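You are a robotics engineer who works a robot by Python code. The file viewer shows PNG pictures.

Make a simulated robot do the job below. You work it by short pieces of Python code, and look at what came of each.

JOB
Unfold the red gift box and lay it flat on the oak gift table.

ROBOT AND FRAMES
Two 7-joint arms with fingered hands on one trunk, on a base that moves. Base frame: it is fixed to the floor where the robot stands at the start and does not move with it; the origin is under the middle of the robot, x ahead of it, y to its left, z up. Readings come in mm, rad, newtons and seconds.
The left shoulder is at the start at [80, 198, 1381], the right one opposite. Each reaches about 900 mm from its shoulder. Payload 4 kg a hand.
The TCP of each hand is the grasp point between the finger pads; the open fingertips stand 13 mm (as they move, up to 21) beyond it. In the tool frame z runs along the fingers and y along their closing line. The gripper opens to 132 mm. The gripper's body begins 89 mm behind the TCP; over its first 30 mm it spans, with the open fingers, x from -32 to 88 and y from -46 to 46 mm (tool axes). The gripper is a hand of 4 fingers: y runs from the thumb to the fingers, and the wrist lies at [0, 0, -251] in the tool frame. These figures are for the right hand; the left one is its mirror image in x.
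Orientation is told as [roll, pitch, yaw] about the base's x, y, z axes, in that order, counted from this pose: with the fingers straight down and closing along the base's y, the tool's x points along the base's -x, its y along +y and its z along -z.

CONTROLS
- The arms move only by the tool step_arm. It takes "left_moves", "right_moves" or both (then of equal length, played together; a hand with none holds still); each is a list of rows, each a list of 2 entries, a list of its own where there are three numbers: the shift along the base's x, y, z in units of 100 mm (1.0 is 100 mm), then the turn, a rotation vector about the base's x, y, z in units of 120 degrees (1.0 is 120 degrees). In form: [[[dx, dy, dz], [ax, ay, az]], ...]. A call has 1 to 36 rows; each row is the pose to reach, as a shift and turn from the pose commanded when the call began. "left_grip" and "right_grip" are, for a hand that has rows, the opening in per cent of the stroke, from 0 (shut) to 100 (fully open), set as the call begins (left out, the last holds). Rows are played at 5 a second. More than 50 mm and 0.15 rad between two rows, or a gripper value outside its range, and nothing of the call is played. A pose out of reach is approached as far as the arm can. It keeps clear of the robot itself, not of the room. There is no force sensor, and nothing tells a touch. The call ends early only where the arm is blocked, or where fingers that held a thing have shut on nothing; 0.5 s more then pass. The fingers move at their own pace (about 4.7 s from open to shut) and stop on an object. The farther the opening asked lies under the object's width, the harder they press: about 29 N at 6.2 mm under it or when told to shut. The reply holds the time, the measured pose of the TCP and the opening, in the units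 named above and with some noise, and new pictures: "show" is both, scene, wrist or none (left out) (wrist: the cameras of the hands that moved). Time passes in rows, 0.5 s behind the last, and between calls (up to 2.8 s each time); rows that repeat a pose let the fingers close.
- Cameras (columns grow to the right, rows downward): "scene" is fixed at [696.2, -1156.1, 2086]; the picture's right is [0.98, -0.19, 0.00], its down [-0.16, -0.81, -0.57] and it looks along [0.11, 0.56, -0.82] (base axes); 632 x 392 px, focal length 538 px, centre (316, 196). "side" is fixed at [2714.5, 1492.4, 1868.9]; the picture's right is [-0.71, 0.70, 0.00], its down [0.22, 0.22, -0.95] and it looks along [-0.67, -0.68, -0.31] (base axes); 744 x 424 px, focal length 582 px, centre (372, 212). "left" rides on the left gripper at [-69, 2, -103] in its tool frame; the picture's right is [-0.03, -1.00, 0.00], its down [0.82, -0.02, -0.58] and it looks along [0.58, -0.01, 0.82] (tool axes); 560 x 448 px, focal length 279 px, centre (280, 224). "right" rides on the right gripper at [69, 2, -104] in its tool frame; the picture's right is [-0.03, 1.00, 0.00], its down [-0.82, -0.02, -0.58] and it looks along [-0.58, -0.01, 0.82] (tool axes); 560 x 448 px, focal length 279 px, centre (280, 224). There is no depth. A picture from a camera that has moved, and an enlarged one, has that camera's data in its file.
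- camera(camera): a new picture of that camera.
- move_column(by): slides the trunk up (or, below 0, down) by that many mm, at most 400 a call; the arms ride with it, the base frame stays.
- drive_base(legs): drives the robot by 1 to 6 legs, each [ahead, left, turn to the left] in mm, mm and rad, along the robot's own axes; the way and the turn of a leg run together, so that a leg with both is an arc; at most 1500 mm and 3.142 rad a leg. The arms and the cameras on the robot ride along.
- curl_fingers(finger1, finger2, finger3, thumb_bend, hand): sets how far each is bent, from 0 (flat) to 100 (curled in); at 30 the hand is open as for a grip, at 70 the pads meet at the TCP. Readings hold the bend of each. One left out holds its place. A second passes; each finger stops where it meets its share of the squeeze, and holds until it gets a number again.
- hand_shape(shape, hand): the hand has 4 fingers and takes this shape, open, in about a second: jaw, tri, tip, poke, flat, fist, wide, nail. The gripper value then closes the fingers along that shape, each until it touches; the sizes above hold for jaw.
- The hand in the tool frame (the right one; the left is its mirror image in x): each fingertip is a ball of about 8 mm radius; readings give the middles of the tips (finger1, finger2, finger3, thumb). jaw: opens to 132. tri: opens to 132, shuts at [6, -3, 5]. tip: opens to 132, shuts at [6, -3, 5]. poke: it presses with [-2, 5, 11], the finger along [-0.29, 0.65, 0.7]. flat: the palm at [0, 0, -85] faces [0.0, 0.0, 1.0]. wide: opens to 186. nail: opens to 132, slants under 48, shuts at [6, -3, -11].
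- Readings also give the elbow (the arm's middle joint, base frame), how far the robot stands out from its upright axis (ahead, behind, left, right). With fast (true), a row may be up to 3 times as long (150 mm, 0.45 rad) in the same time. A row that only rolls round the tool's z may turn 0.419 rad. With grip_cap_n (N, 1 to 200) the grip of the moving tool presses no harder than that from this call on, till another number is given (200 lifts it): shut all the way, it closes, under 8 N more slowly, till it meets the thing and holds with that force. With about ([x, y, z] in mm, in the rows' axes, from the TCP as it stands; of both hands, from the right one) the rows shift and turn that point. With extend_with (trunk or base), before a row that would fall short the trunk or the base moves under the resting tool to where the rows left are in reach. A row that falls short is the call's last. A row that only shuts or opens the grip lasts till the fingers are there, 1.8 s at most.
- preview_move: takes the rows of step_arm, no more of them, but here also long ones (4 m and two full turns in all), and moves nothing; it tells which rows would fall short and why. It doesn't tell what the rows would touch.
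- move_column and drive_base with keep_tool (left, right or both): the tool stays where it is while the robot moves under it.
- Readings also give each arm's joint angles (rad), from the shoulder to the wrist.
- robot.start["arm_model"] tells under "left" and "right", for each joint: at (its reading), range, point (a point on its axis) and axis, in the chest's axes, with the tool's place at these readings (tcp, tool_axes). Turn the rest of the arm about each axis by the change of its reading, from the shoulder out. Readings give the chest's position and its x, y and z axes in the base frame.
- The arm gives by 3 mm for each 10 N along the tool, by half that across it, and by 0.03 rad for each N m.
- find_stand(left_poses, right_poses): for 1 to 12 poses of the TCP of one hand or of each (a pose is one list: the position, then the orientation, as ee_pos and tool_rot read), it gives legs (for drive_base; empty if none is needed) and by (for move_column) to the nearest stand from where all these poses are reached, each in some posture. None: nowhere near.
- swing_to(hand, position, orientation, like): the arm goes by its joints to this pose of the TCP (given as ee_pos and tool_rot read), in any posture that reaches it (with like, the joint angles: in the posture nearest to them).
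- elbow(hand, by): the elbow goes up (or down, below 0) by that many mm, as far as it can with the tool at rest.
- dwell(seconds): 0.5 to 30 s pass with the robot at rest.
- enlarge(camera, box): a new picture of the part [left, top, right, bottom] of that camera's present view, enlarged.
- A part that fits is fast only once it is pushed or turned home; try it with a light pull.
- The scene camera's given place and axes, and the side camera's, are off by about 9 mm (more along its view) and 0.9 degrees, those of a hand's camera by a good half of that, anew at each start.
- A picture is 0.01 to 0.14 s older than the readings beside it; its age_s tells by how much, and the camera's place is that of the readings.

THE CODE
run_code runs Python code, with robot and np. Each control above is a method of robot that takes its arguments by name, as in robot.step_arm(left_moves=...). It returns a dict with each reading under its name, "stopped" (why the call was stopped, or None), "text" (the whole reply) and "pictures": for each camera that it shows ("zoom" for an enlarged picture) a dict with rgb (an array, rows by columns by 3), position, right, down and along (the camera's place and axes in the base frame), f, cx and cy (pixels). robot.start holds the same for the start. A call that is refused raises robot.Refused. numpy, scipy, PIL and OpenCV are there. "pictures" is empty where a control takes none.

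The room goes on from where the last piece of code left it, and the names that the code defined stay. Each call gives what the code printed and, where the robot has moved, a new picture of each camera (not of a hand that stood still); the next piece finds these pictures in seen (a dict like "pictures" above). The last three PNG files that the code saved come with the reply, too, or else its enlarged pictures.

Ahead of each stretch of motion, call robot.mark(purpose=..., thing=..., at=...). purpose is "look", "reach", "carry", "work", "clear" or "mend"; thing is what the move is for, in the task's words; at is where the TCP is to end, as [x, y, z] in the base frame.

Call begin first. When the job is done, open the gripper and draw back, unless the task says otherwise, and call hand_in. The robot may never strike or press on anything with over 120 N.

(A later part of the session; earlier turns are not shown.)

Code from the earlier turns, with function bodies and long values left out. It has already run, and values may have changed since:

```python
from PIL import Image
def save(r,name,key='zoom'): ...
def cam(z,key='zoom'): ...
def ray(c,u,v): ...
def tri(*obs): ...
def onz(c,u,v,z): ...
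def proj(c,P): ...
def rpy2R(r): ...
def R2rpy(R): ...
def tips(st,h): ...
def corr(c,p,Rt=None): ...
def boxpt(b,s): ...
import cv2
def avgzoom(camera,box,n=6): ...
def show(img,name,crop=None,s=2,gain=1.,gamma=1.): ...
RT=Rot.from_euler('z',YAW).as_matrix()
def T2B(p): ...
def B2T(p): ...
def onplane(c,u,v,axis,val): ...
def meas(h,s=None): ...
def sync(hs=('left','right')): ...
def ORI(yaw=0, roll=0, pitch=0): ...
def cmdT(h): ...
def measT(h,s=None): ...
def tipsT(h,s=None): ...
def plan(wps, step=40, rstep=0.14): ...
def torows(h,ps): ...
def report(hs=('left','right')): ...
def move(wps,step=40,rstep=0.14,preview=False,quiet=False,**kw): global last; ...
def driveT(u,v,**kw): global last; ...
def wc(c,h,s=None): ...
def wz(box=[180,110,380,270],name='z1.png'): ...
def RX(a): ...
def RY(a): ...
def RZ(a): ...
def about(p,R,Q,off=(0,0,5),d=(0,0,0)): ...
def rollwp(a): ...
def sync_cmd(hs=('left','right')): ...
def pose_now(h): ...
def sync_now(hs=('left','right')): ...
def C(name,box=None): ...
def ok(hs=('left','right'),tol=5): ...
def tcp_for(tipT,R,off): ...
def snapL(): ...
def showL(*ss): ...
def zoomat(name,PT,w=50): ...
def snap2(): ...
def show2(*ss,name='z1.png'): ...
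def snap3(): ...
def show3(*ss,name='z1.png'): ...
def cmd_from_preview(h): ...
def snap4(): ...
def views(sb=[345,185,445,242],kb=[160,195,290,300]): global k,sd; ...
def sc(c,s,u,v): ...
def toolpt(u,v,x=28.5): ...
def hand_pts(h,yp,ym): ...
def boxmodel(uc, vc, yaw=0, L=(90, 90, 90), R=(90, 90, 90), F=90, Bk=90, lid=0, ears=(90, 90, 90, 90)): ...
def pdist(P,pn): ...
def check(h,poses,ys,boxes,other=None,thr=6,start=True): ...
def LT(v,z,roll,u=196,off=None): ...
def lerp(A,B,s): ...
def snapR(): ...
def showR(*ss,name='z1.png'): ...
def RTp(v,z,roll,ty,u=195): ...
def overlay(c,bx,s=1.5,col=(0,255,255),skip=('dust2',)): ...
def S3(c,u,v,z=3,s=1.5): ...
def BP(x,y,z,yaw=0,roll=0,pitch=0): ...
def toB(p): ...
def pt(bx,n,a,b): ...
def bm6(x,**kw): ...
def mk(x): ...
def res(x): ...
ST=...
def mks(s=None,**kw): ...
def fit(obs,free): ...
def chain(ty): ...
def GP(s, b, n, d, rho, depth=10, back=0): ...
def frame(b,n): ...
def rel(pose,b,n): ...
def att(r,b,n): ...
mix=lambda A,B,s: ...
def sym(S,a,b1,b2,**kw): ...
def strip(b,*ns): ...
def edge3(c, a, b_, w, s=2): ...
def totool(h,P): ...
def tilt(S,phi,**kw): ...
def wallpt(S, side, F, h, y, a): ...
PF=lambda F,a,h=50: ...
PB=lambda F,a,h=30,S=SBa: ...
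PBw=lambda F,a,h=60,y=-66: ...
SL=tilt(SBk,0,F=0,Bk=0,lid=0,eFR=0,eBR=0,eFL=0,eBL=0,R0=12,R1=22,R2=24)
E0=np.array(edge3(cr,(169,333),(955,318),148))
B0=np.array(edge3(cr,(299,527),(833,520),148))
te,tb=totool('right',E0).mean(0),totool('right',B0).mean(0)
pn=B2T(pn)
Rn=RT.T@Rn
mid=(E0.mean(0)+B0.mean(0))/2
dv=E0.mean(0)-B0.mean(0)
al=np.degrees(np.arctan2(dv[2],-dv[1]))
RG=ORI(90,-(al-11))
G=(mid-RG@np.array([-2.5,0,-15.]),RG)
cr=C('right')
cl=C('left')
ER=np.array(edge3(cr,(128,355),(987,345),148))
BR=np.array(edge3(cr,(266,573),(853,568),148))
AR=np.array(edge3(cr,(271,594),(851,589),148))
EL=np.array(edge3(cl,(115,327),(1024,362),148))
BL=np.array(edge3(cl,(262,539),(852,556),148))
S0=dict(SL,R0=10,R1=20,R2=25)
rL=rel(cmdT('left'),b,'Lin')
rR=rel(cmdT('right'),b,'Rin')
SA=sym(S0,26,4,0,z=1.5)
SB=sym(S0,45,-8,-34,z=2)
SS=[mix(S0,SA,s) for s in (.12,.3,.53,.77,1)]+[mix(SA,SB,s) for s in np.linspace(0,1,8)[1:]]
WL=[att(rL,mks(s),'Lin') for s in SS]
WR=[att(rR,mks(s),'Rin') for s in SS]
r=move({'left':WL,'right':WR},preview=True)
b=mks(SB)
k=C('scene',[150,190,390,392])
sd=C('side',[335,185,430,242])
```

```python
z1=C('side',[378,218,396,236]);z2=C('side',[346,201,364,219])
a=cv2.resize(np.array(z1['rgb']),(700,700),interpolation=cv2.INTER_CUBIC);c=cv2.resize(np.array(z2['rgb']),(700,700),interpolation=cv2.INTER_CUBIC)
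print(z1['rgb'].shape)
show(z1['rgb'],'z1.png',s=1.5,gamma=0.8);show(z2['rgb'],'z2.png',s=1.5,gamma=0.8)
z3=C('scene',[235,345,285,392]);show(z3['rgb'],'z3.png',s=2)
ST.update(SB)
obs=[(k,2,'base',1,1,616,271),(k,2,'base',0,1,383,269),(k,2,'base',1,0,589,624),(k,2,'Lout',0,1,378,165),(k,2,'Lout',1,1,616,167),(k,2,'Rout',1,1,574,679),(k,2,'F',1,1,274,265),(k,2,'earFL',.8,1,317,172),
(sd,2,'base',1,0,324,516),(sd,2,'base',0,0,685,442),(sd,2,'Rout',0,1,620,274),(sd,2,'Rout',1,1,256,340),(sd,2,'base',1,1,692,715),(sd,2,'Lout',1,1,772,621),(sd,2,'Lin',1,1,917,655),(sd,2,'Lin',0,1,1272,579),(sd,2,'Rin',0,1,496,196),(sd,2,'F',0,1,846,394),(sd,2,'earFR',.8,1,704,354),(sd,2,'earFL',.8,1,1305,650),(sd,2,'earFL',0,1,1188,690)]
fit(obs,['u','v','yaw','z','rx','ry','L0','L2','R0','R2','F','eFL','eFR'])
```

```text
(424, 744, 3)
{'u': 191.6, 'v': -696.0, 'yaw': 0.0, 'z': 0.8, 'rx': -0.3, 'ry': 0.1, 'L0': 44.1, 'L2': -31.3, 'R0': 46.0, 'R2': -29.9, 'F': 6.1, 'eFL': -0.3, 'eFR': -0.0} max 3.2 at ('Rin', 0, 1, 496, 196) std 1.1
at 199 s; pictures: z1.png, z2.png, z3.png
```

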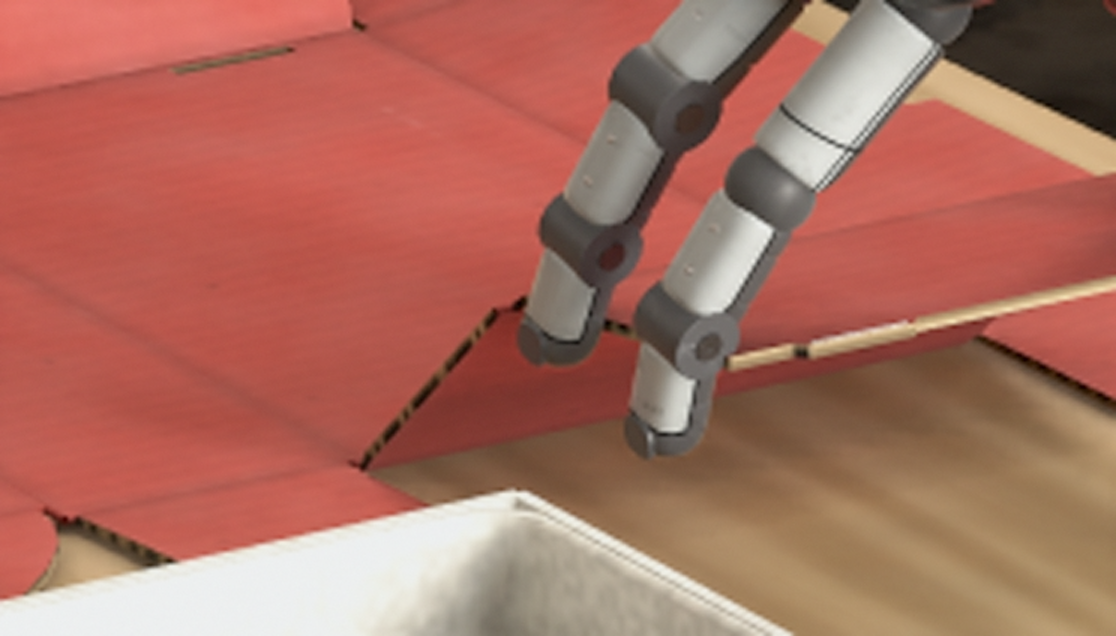

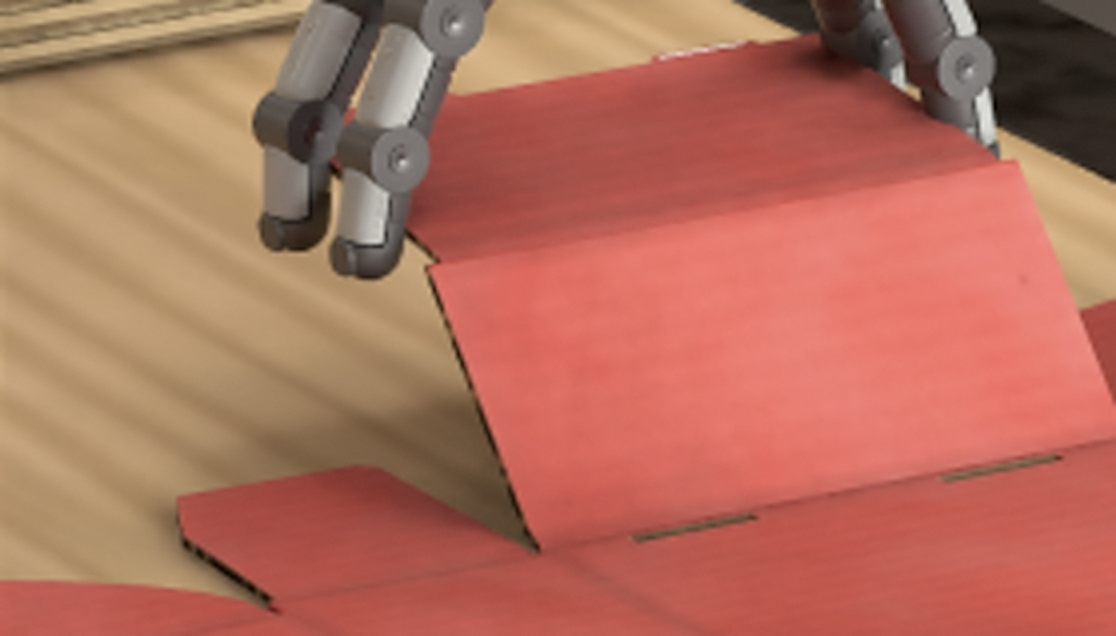

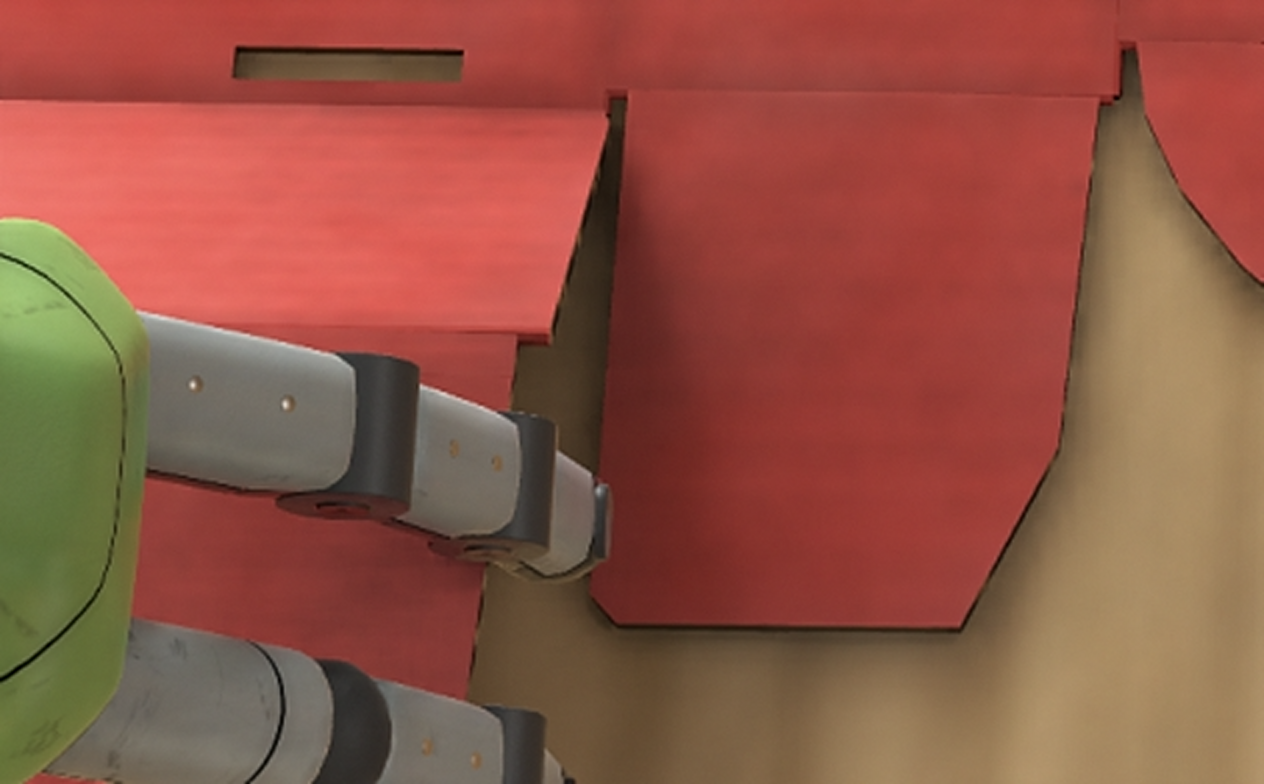

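```python
SC=dict(sym(S0,52,-18,-31,z=2),R2=-34)
SD=dict(sym(S0,32,0,-5,z=1.5),R2=-7)
SBm=sym(S0,45,-8,-34,z=2)
SS=[mix(SBm,SC,.55),SC]+[mix(SC,SD,s) for s in (.15,.4,.7,1)]
WL=[att(rL,mks(s),'Lin') for s in SS];WR=[att(rR,mks(s),'Rin') for s in SS]
r=move({'left':WL,'right':WR},preview=True);assert r['text'].startswith('every row')
robot.mark(purpose='work',thing='red gift box',at=T2B(WR[-1][0]).tolist())
move({'left':WL,'right':WR});ok()
b=mks(SD)
sd=C('side',[335,185,430,242]);Image.fromarray(overlay(sd,b,2)).save('z3.png')
GL=GP(1,b,'Lout',65,25,depth=9);GR=GP(-1,b,'Rout',65,25,depth=9)
check('left',[GL],(102,102),b,('right',GR,(102,102)),thr=30)
check('right',[GR],(102,102),b,thr=10)
check('right',[GR,GR],(88,88),b,thr=10,start=False)
move({'left':[GL],'right':[GR]},preview=True);
```

```text
6 rows every row is in reach
left fingertips at the last pose, as now bent (base frame): [[565.0, -313.0, 878.0], [556.0, -347.0, 872.0], [715.0, -381.0, 871.0], [721.0, -345.0, 878.0]]
right fingertips at the last pose, as now bent (base frame): [[460.0, -791.0, 876.0], [466.0, -757.0, 866.0], [626.0, -791.0, 868.0], [616.0, -825.0, 878.0]]
6 rows, t 200.3
left T [ 191.1 -468.4   51.7] err [-0.7  0.5 -0.8] roterr deg [-0.1  0.4 -0.4] open 149.7 bend [25.0, 25.0, 23.0, 15.0] q [-0.063, 0.333, 0.353, 1.007, 2.217, 2.124, -0.691]
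   tips [[110.8, -451.1, 55.6], [110.7, -486.0, 48.1], [273.0, -485.2, 47.6], [270.7, -449.3, 52.7]]
right T [ 187.4 -924.4   48.6] err [-2.1 -1.3 -0.2] roterr deg [ 0.2 -0.3  0.1] open 151.4 bend [26.0, 25.0, 21.0, 15.0] q [-0.059, 0.183, 0.702, 0.71, 2.206, 1.955, -0.59]
   tips [[108.6, -942.0, 52.3], [107.5, -907.3, 42.0], [271.4, -906.2, 45.3], [269.4, -941.6, 54.8]]
 seg 0 [ 192. -514.   29.] Mdist-Lin 11, Mdist-Lout 11, Mdist-Lstrip 14, Mdist-basket 30, Mdist-earBL 24, Mdist-table 28, Mmid-Lin 11, Mmid-Lout 18, Mmid-Lstrip 17, Mtip-Lin 18, Mtip-Lout 13, Mtip-Lstrip 19, Mtip-basket 26, Mtip-earBL 20, Mtip-table 24, Pdist-Lin 12, Pdist-Lout 11, Pdist-Lstrip 14, Pdist-earFL 24, Pdist-table 28, Pmid-Lin 13, Pmid-Lout 18, Pmid-Lstrip 17, Ptip-Lin 19, Ptip-Lout 13, Ptip-Lstrip 19, Ptip-earFL 20, Ptip-table 24
 seg 0 [ 192. -878.   29.] Mdist-Rout 9
 seg 0 [ 192. -878.   29.] Mdist-Rin -1, Mdist-Rout -4, Mdist-Rstrip 0, Mmid-Rin 7, Mmid-Rstrip 8, Mtip-Rin 7, Mtip-Rout -0, Mtip-Rstrip 8, Pdist-Rin -1, Pdist-Rout -4, Pdist-Rstrip 0, Pmid-Rin 7, Pmid-Rstrip 8, Ptip-Rin 7, Ptip-Rout -0, Ptip-Rstrip 8
2 rows every row is in reach
left fingertips at the last pose, as now bent (base frame): [[556.0, -358.0, 859.0], [549.0, -389.0, 844.0], [707.0, -424.0, 845.0], [711.0, -391.0, 859.0]]
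right fingertips at the last pose, as now bent (base frame): [[472.0, -747.0, 859.0], [478.0, -715.0, 844.0], [638.0, -748.0, 846.0], [629.0, -780.0, 860.0]]
at 200 s; pictures: scene, right, left, side, z3.png
```

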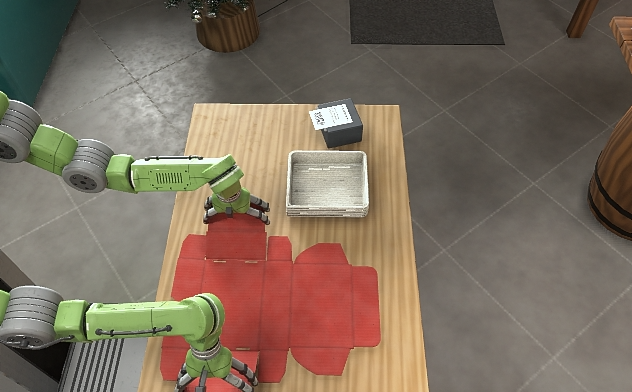

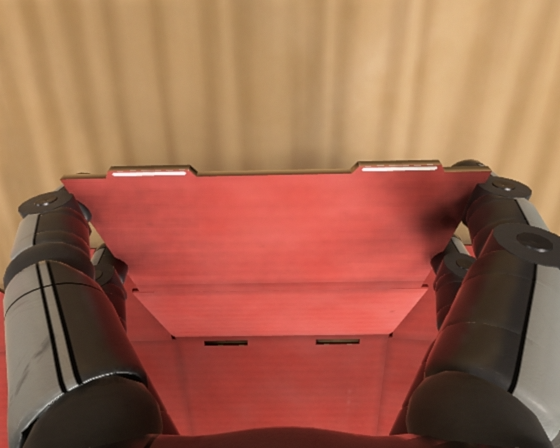

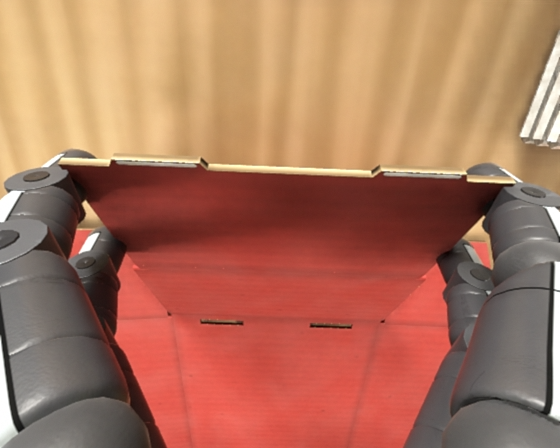

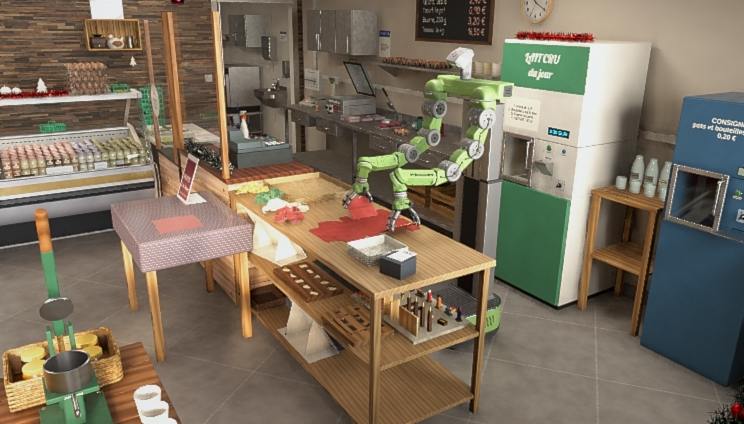

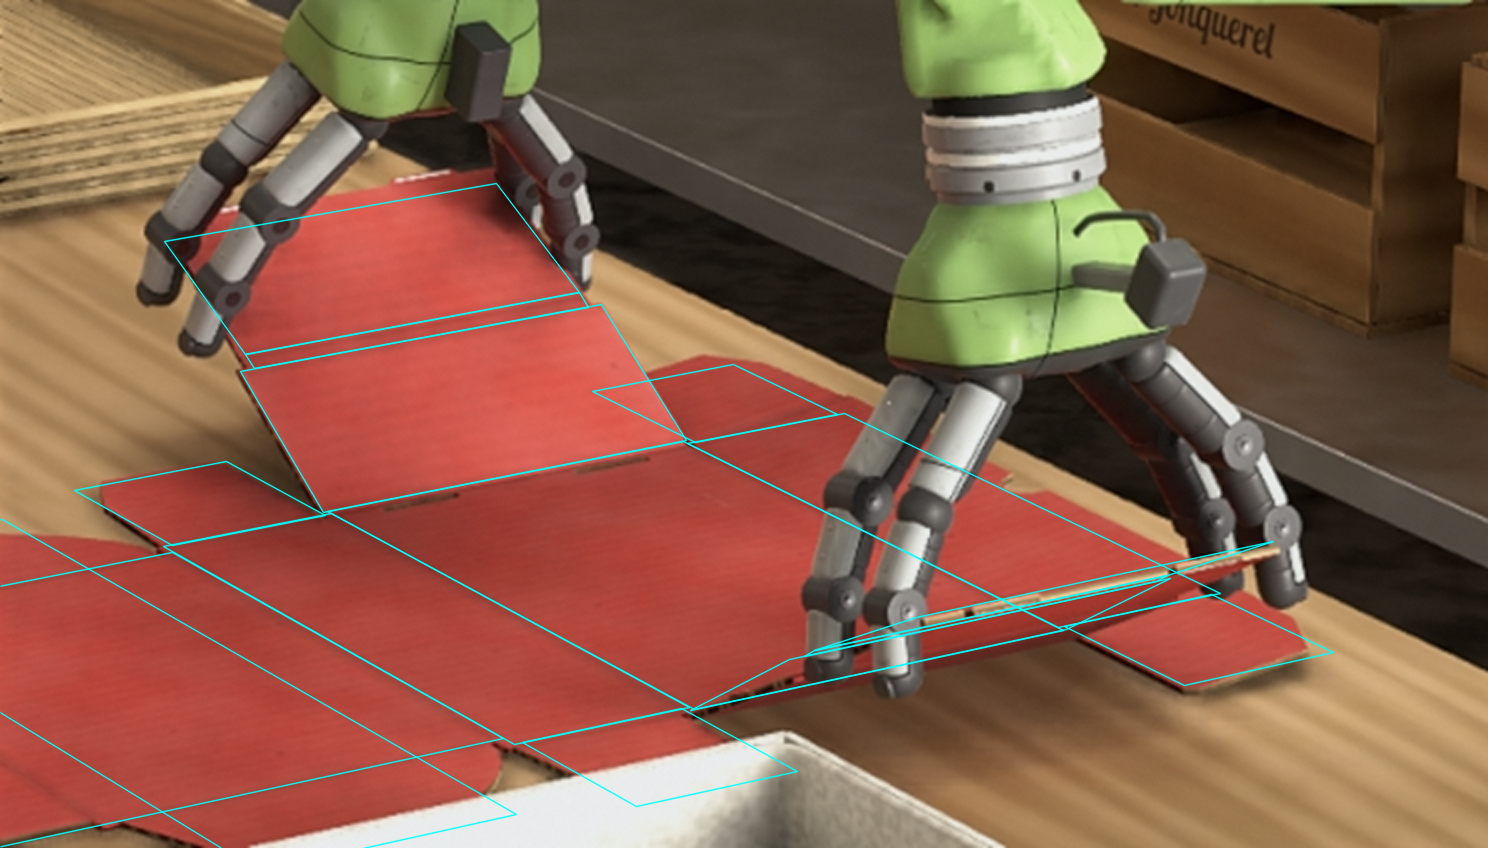

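```python
GL=GP(1,b,'Lout',65,25,depth=9,back=8);GR=GP(-1,b,'Rout',65,25,depth=9,back=8);GR=(GR[0]+np.array([-1,0,0]),GR[1])
pl,pr=cmdT('left'),cmdT('right')
ss=(0,0.02,0.08,.3,.6,.85,1)
robot.mark(purpose='reach',thing='red gift box',at=T2B(GR[0]).tolist())
move({'left':[lerp(pl,GL,s) for s in ss],'right':[lerp(pr,GR,s) for s in ss]},left_grip=100,right_grip=100);ok()
sd=C('side',[335,185,430,242]);show(sd['rgb'],'z1.png',s=2)
k=C('scene',[150,190,390,392]);show(k['rgb'],'z2.png',s=2)
cr=C('right');cl=C('left')
Image.fromarray(np.hstack([overlay(cl,b,1.5,skip=[n for n in b if n[0]!='L']),overlay(cr,b,1.5,skip=[n for n in b if n[0]!='R'])])).save('z3.png')
```

```text
7 rows, t 204.2
left T [ 191.6 -517.6   37. ] err [-0.4 -0.1  0.4] roterr deg [-0.   0.2 -0.1] open 184.8 bend [3.0, 1.0, 3.0, 0.0] q [-0.276, 0.447, 0.25, 0.864, 2.025, 2.063, -0.443]
   tips [[90.7, -506.1, 55.9], [88.5, -538.6, 41.2], [294.1, -539.5, 40.1], [292.5, -507.2, 57.3]]
right T [ 189.3 -875.9   35.9] err [-1.7 -1.3 -0.7] roterr deg [ 0.2 -0.2  0. ] open 184.9 bend [2.0, 2.0, 3.0, 0.0] q [-0.222, 0.3, 0.579, 0.618, 2.089, 1.939, -0.398]
   tips [[86.9, -887.6, 54.0], [87.9, -853.8, 40.2], [290.9, -854.4, 39.6], [290.5, -886.2, 56.4]]
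at 204 s; pictures: scene, right, left, side, z1.png, z2.png, z3.png
```

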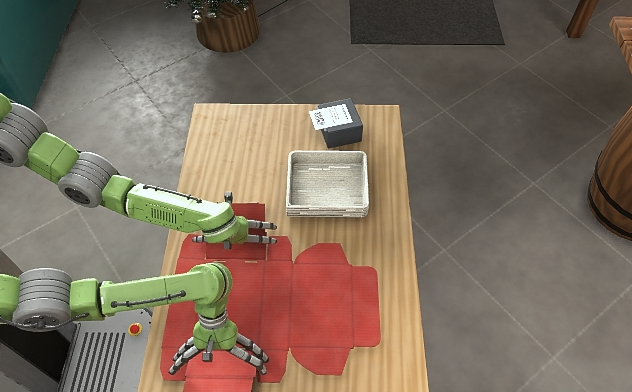

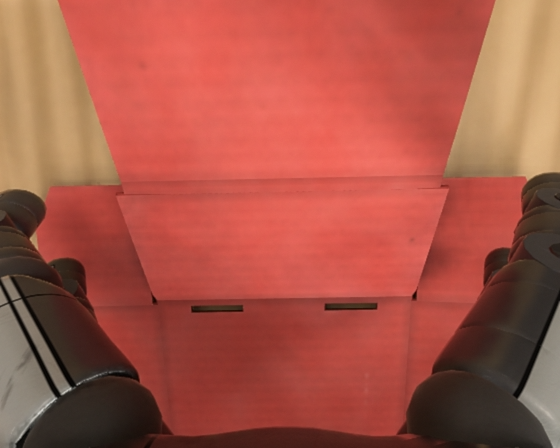

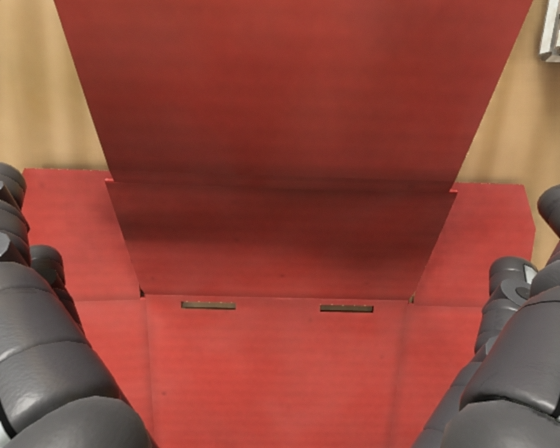

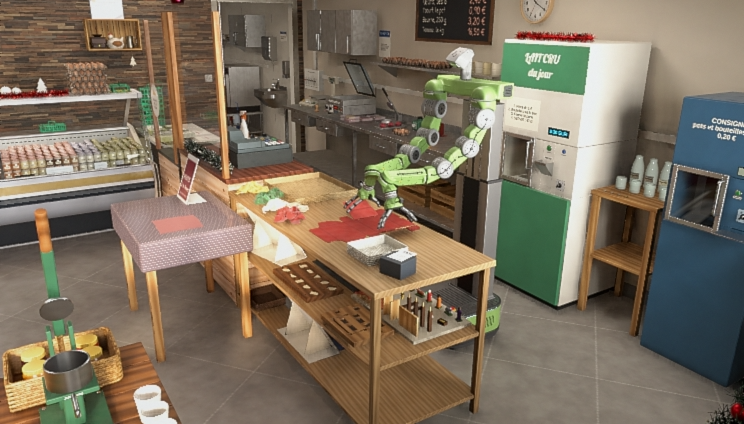

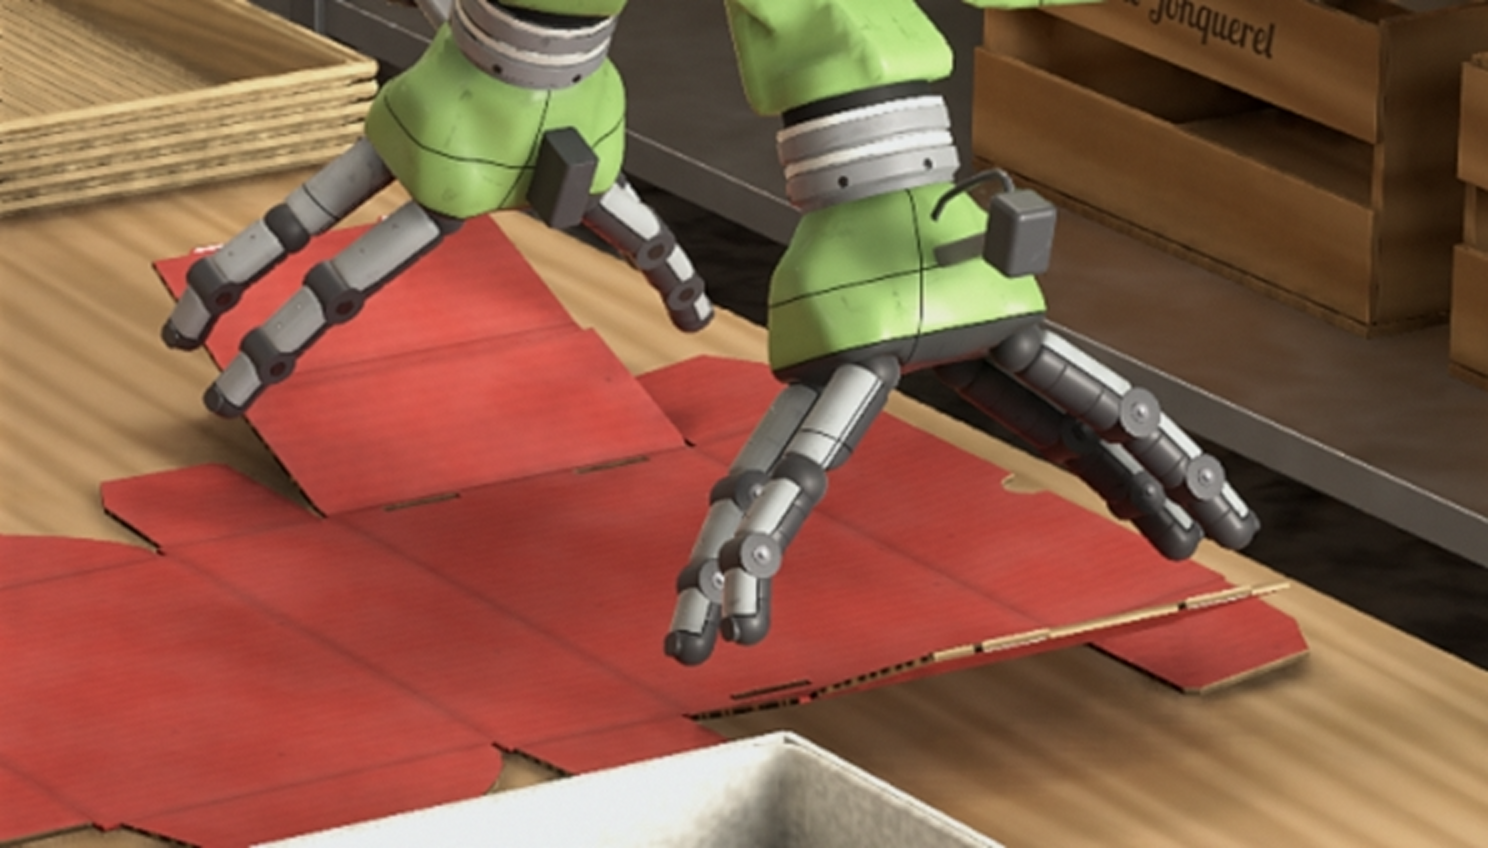

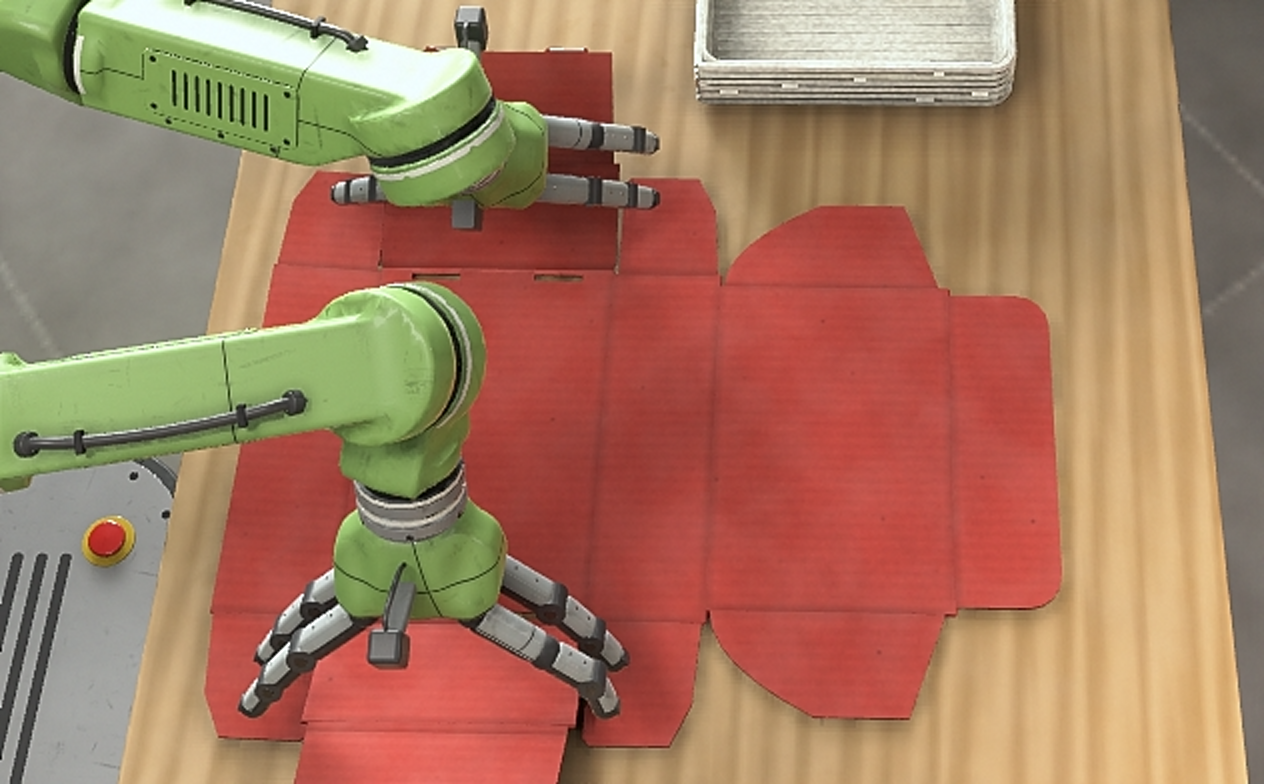

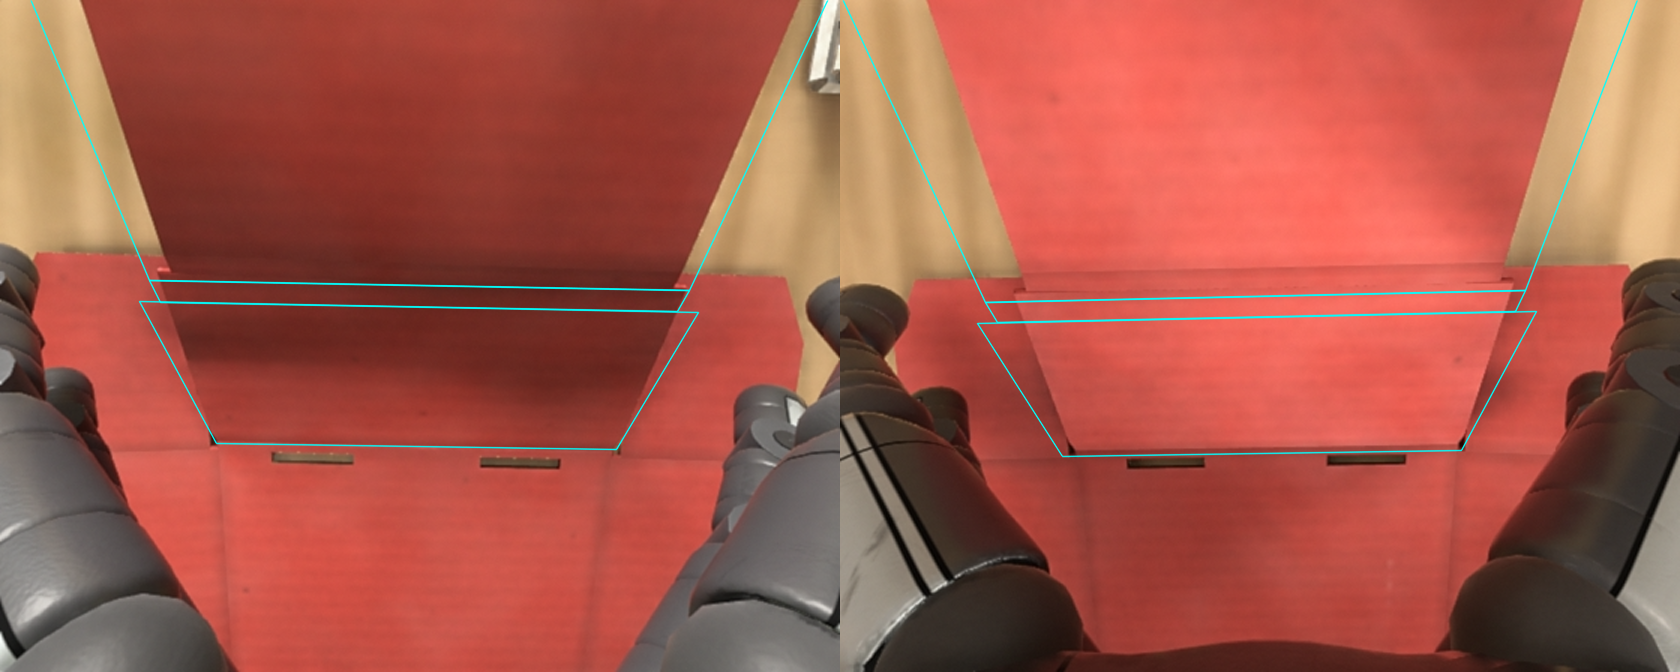

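```python
ST.update(SD);ST.update(z=0,L0=22,R0=22,L1=0,R1=0,L2=0,R2=0,F=6)
obs=[(k,2,'base',1,1,616,271),(k,2,'base',0,1,383,269),(k,2,'base',1,0,589,624),(k,2,'Lout',1,1,619,165),(k,2,'Lin',1,1,611,53),(k,2,'Rout',1,1,576,726),(k,2,'Rout',0,1,301,722),(k,2,'F',1,1,274,265),
(sd,2,'base',1,0,324,516),(sd,2,'base',0,0,685,442),(sd,2,'Rout',0,1,594,328),(sd,2,'base',1,1,692,715),(sd,2,'Lout',1,1,800,702),(sd,2,'Lin',1,1,932,657),(sd,2,'Lin',0,1,1287,586),(sd,2,'Rin',1,1,155,263),(sd,2,'earFR',.8,1,704,354),(sd,2,'earFL',.8,1,1307,650),
(cl,1.5,'Lout',0,1,158,271),(cl,1.5,'Lout',1,1,686,288),(cr,1.5,'Rout',1,1,1014-840,293),(cr,1.5,'Rout',0,1,1513-840,281)]
fit(obs,['u','v','yaw','L0','L2','R0','R2','F'])
print(np.mean(edge3(cl,(158,271),(686,288),160,1.5),0),np.mean(edge3(cr,(174,293),(673,281),160,1.5),0))
b=mks();print(pt(b,'Lout',.5,1),pt(b,'Rout',.5,1),pt(b,'Lin',.5,1),pt(b,'Rin',.5,1))
z1=C('side',[377,221,399,237]);show(z1['rgb'],'z1.png',crop=(200,150,560,350),s=4,gamma=0.8)
```

```text
{'u': 191.0, 'v': -696.1, 'yaw': -0.0, 'L0': 21.9, 'L2': 5.3, 'R0': 19.4, 'R2': 11.7, 'F': 6.6} max 5.5 at ('Lout', 1, 1, 686, 288) std 1.7
[ 193.  -505.5   32.2] [ 189.8 -886.6   24.5]
[ 191.  -507.2   28. ] [ 191.  -886.1   25.1] [ 191.  -441.1   61.2] [ 191.  -950.1   61.9]
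at 204 s; pictures: z1.png
```

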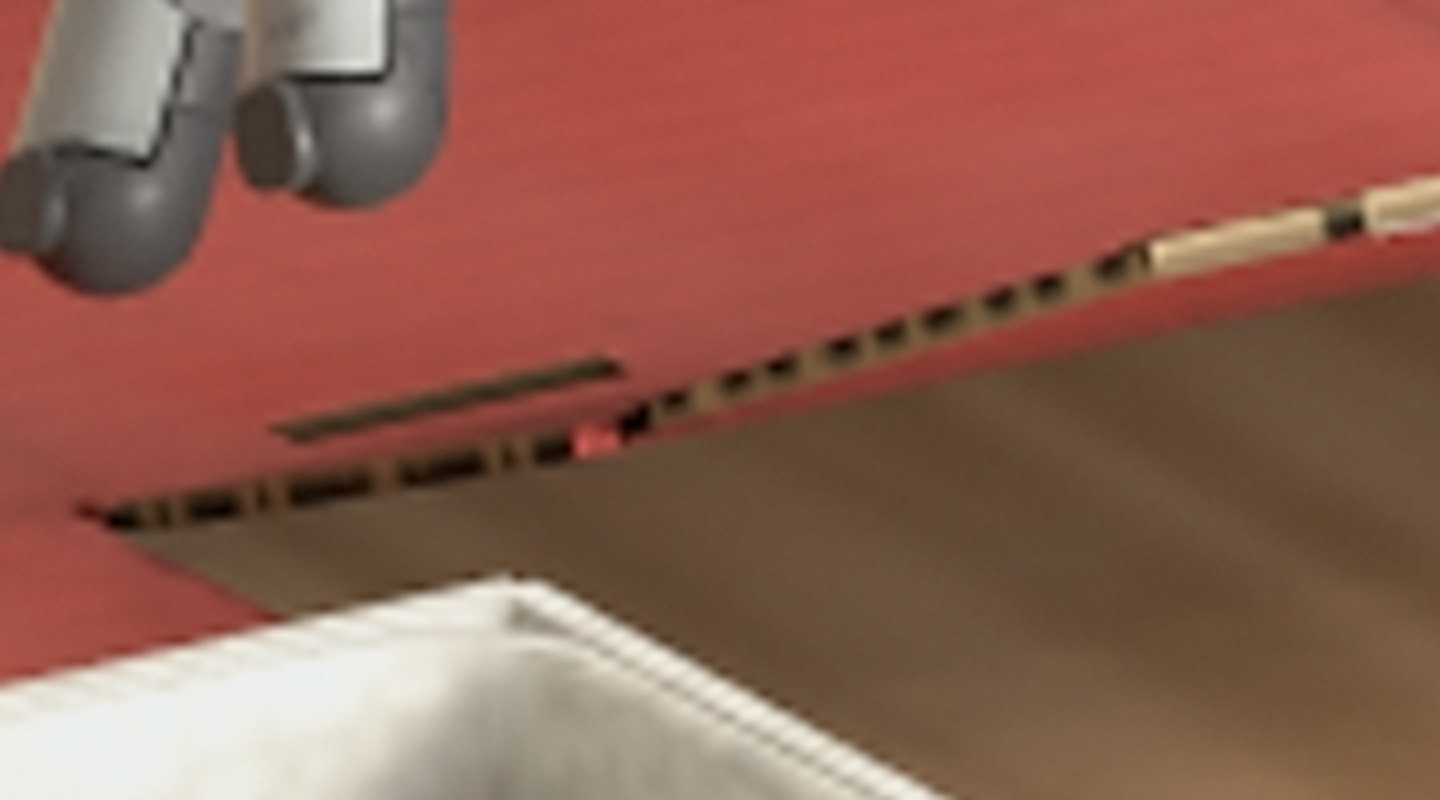

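```python
S0=dict(ST);b=mks(S0)
GL=GP(1,b,'Lout',66,20,depth=11);GL=(GL[0]+np.array([.7,0,0]),GL[1]);GR=GP(-1,b,'Rin',36,21,depth=17);GR=(GR[0]+np.array([0,0,0]),GR[1])
check('left',[GL],(102,102),b,thr=9);check('right',[GR],(102,102),b,thr=9)
robot.mark(purpose='reach',thing='red gift box',at=T2B(GR[0]).tolist())
move({'left':[GL],'right':[GR]},step=18);ok()
move({'left':[GL]*5,'right':[GR]*5},left_grip=65,right_grip=65,grip_cap_n=22);ok()
sd=C('side',[335,185,430,242]);show(sd['rgb'],'z1.png',s=2)
cr=C('right');cl=C('left')
show(cl['rgb'],'z2.png',s=2,gamma=.8);show(cr['rgb'],'z3.png',s=2)
```

```text
seg 0 [ 192. -508.   16.] Pdist-Lout 9, Ptip-earFL 7
 seg 0 [ 191. -930.   30.] Mdist-Rin 8, Mmid-Rin 8, Pdist-Rin 8, Pmid-Rin 8
4 rows, t 205.4
left T [ 192.  -509.1   14.5] err [ 0.3 -1.  -1.3] roterr deg [ 0.2 -0.1 -0.1] open 184.8 bend [3.0, 1.0, 3.0, 0.0] q [-0.22, 0.436, 0.216, 0.881, 2.155, 1.965, -0.424]
   tips [[91.0, -496.1, 32.0], [88.8, -529.7, 20.0], [294.4, -530.7, 19.9], [292.8, -497.1, 34.3]]
right T [ 190.4 -929.9   29.5] err [-0.6  0.2 -0.8] roterr deg [-0. -0.  0.] open 184.9 bend [2.0, 2.0, 3.0, 0.0] q [-0.082, 0.243, 0.611, 0.67, 2.175, 1.883, -0.511]
   tips [[88.0, -942.7, 47.0], [89.0, -908.2, 35.6], [292.0, -908.7, 34.3], [291.6, -941.5, 49.0]]
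5 rows, t 208.2
left T [ 191.8 -509.    14.6] err [ 0.1 -0.9 -1.2] roterr deg [-0.   0.1 -0.3] open 152.4 bend [23.0, 19.0, 19.0, 19.0] q [-0.218, 0.436, 0.216, 0.881, 2.157, 1.965, -0.428]
   tips [[109.9, -492.0, 20.7], [105.7, -526.2, 9.9], [277.9, -526.9, 10.1], [273.0, -491.3, 19.4]]
right T [ 190.1 -929.6   29.8] err [-0.9  0.4 -0.5] roterr deg [-0.   0.1 -0. ] open 146.4 bend [25.0, 23.0, 23.0, 18.0] q [-0.082, 0.246, 0.609, 0.667, 2.171, 1.885, -0.51]
   tips [[109.9, -946.6, 35.1], [107.9, -913.4, 22.6], [272.3, -913.2, 21.8], [268.8, -947.0, 34.9]]
at 208 s; pictures: scene, right, left, side, z1.png, z2.png, z3.png
```

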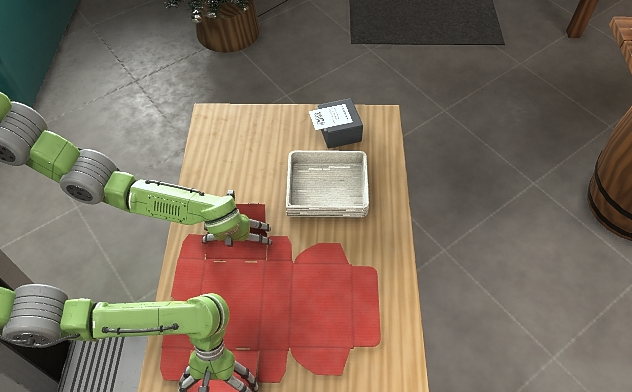

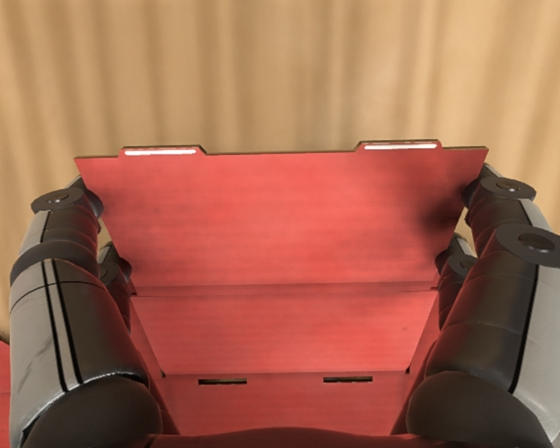

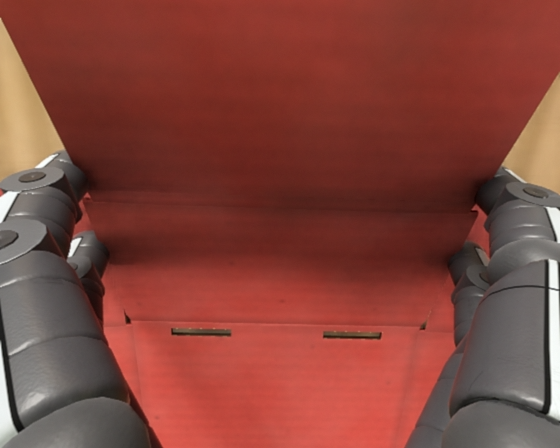

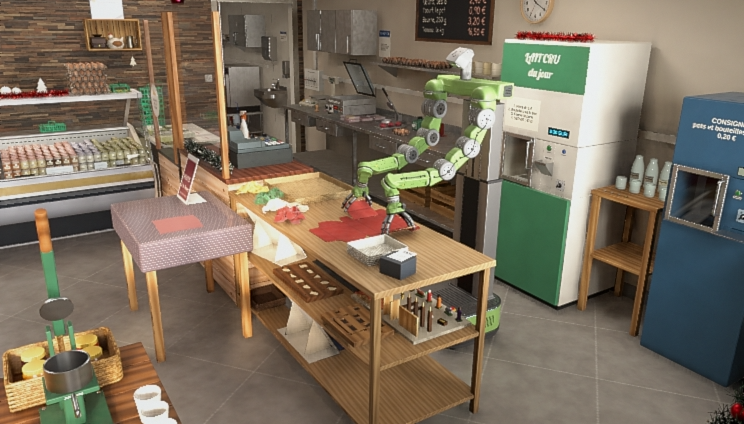

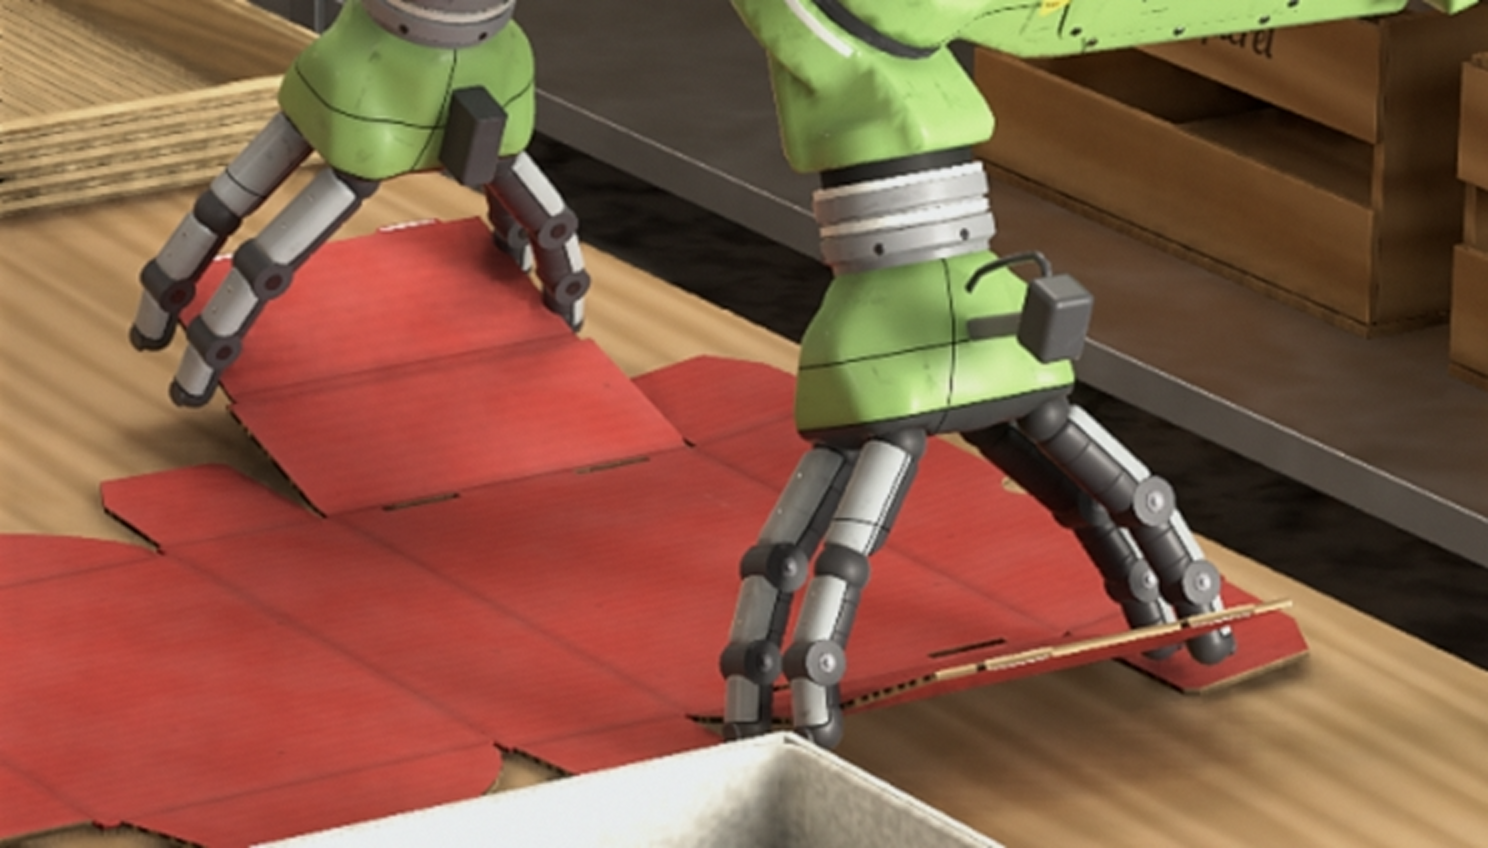

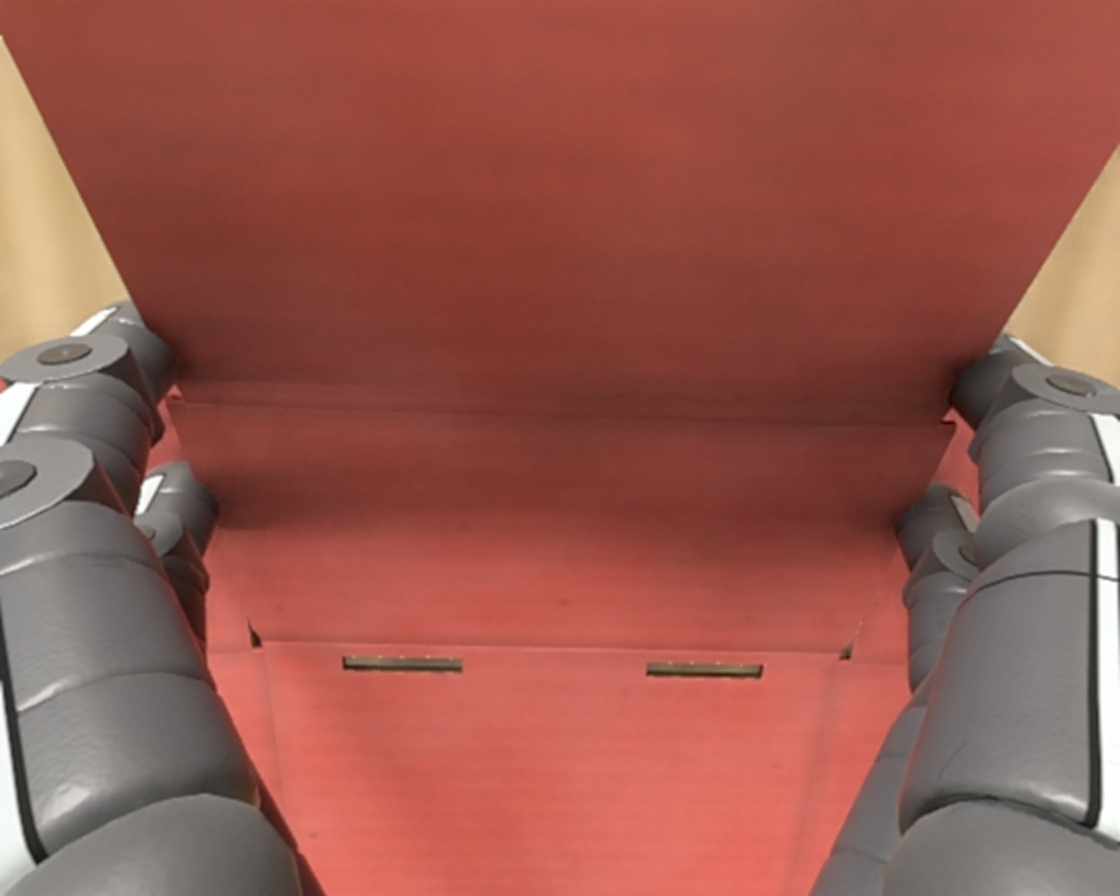

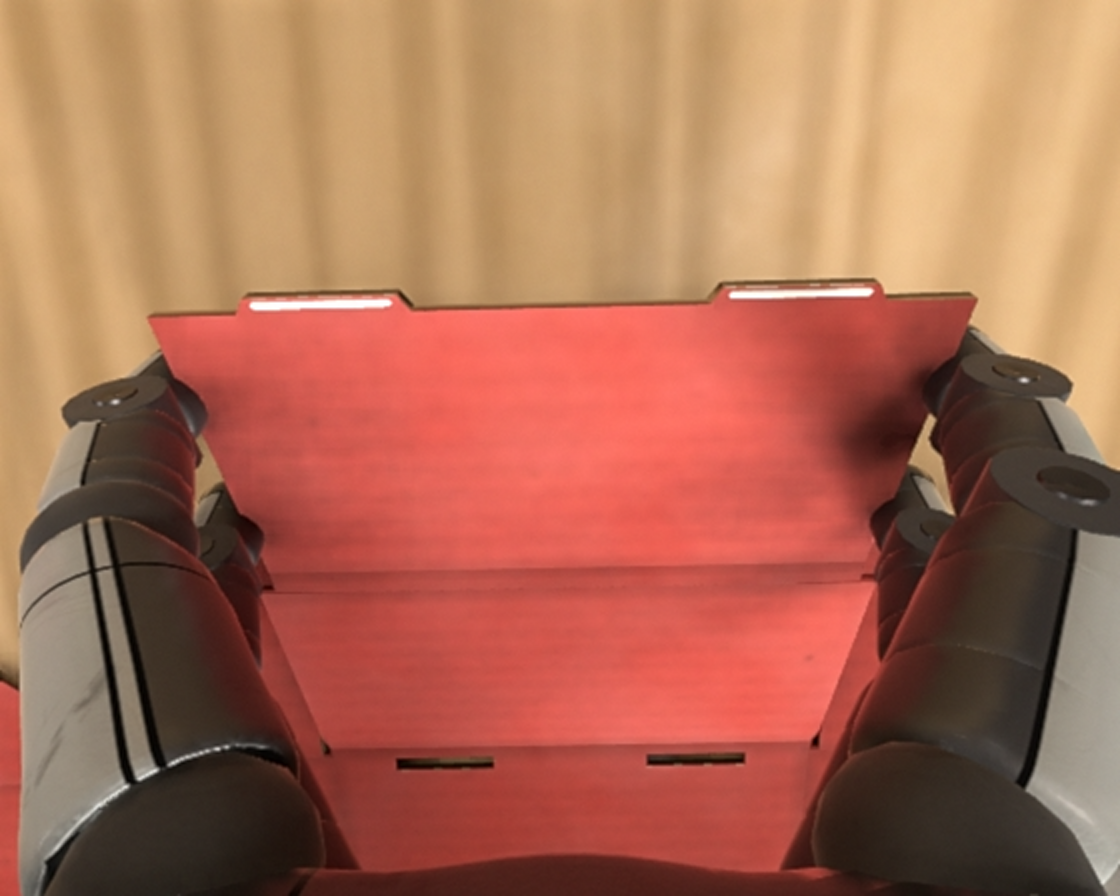

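```python
ER=np.array(edge3(cr,(148,317),(977,297),148));BR=np.array(edge3(cr,(266,573),(866,560),148))
print('R',ER.mean(0),BR.mean(0),totool('right',ER).mean(0),totool('right',BR).mean(0))
AL=np.array(edge3(cl,(166,402),(956,424),160));print('L',AL.mean(0),totool('left',AL).mean(0))
dv=ER.mean(0)-BR.mean(0);al=np.degrees(np.arctan2(dv[2],-dv[1]));r0=np.degrees(np.arcsin((BR.mean(0)[2]-2.5)/78.5));print(al,r0)
S0=dict(S0,R0=r0,R1=0,R2=al-r0,L0=19,L2=5);b=mks(S0)
rR=rel(cmdT('right'),b,'Rin');print(rR[0])
SA=dict(S0,R0=33,R1=-8,R2=-5);SB=dict(S0,R0=54,R1=-30,R2=-24)
SS=[mix(S0,SA,s) for s in (.25,.6,1)]+[mix(SA,SB,s) for s in (.22,.44,.66,.86,1)]
WR=[att(rR,mks(s),'Rin') for s in SS];WR=[(p+np.array([0,0,1.5]),R) for p,R in WR]
r=move({'right':WR},preview=True);assert r['text'].startswith('every row')
robot.mark(purpose='work',thing='red gift box',at=T2B(WR[-1][0]).tolist())
move({'right':WR})
b=mks(SB)
sd=C('side',[335,185,430,242]);Image.fromarray(overlay(sd,b,2,skip=[n for n in b if n[0] not in 'LR'])).save('z1.png')
cr=C('right');cl=C('left')
show(cl['rgb'],'z2.png',s=2,gamma=.8);show(cr['rgb'],'z3.png',s=2)
```

```text
R [ 189.3 -957.2   49. ] [ 189.7 -895.2   25.4] [33.9  1.4 -8.7] [-32.4   0.8  -8.9]
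L [ 192.5 -501.9   25.8] [-9.7 -2.4 -8. ]
20.852160216676403 16.94374425371814
[-0.  35.6  7.2]
8 rows every row is in reach
right fingertips at the last pose, as now bent (base frame): [[464.0, -772.0, 879.0], [469.0, -737.0, 879.0], [630.0, -771.0, 879.0], [619.0, -806.0, 879.0]]
8 rows, t 210.4
right T [ 190.3 -903.8   57.6] err [-0.7 -0.5  1.3] roterr deg [ 0.2 -0.2  0.1] open 147.1 bend [24.0, 23.0, 24.0, 18.0] q [0.049, 0.188, 0.716, 0.745, 2.471, 2.016, -0.723]
   tips [[109.0, -922.0, 57.3], [108.9, -885.8, 57.3], [271.3, -886.1, 57.5], [269.4, -921.5, 55.8]]
at 211 s; pictures: scene, right, side, z1.png, z2.png, z3.png
```

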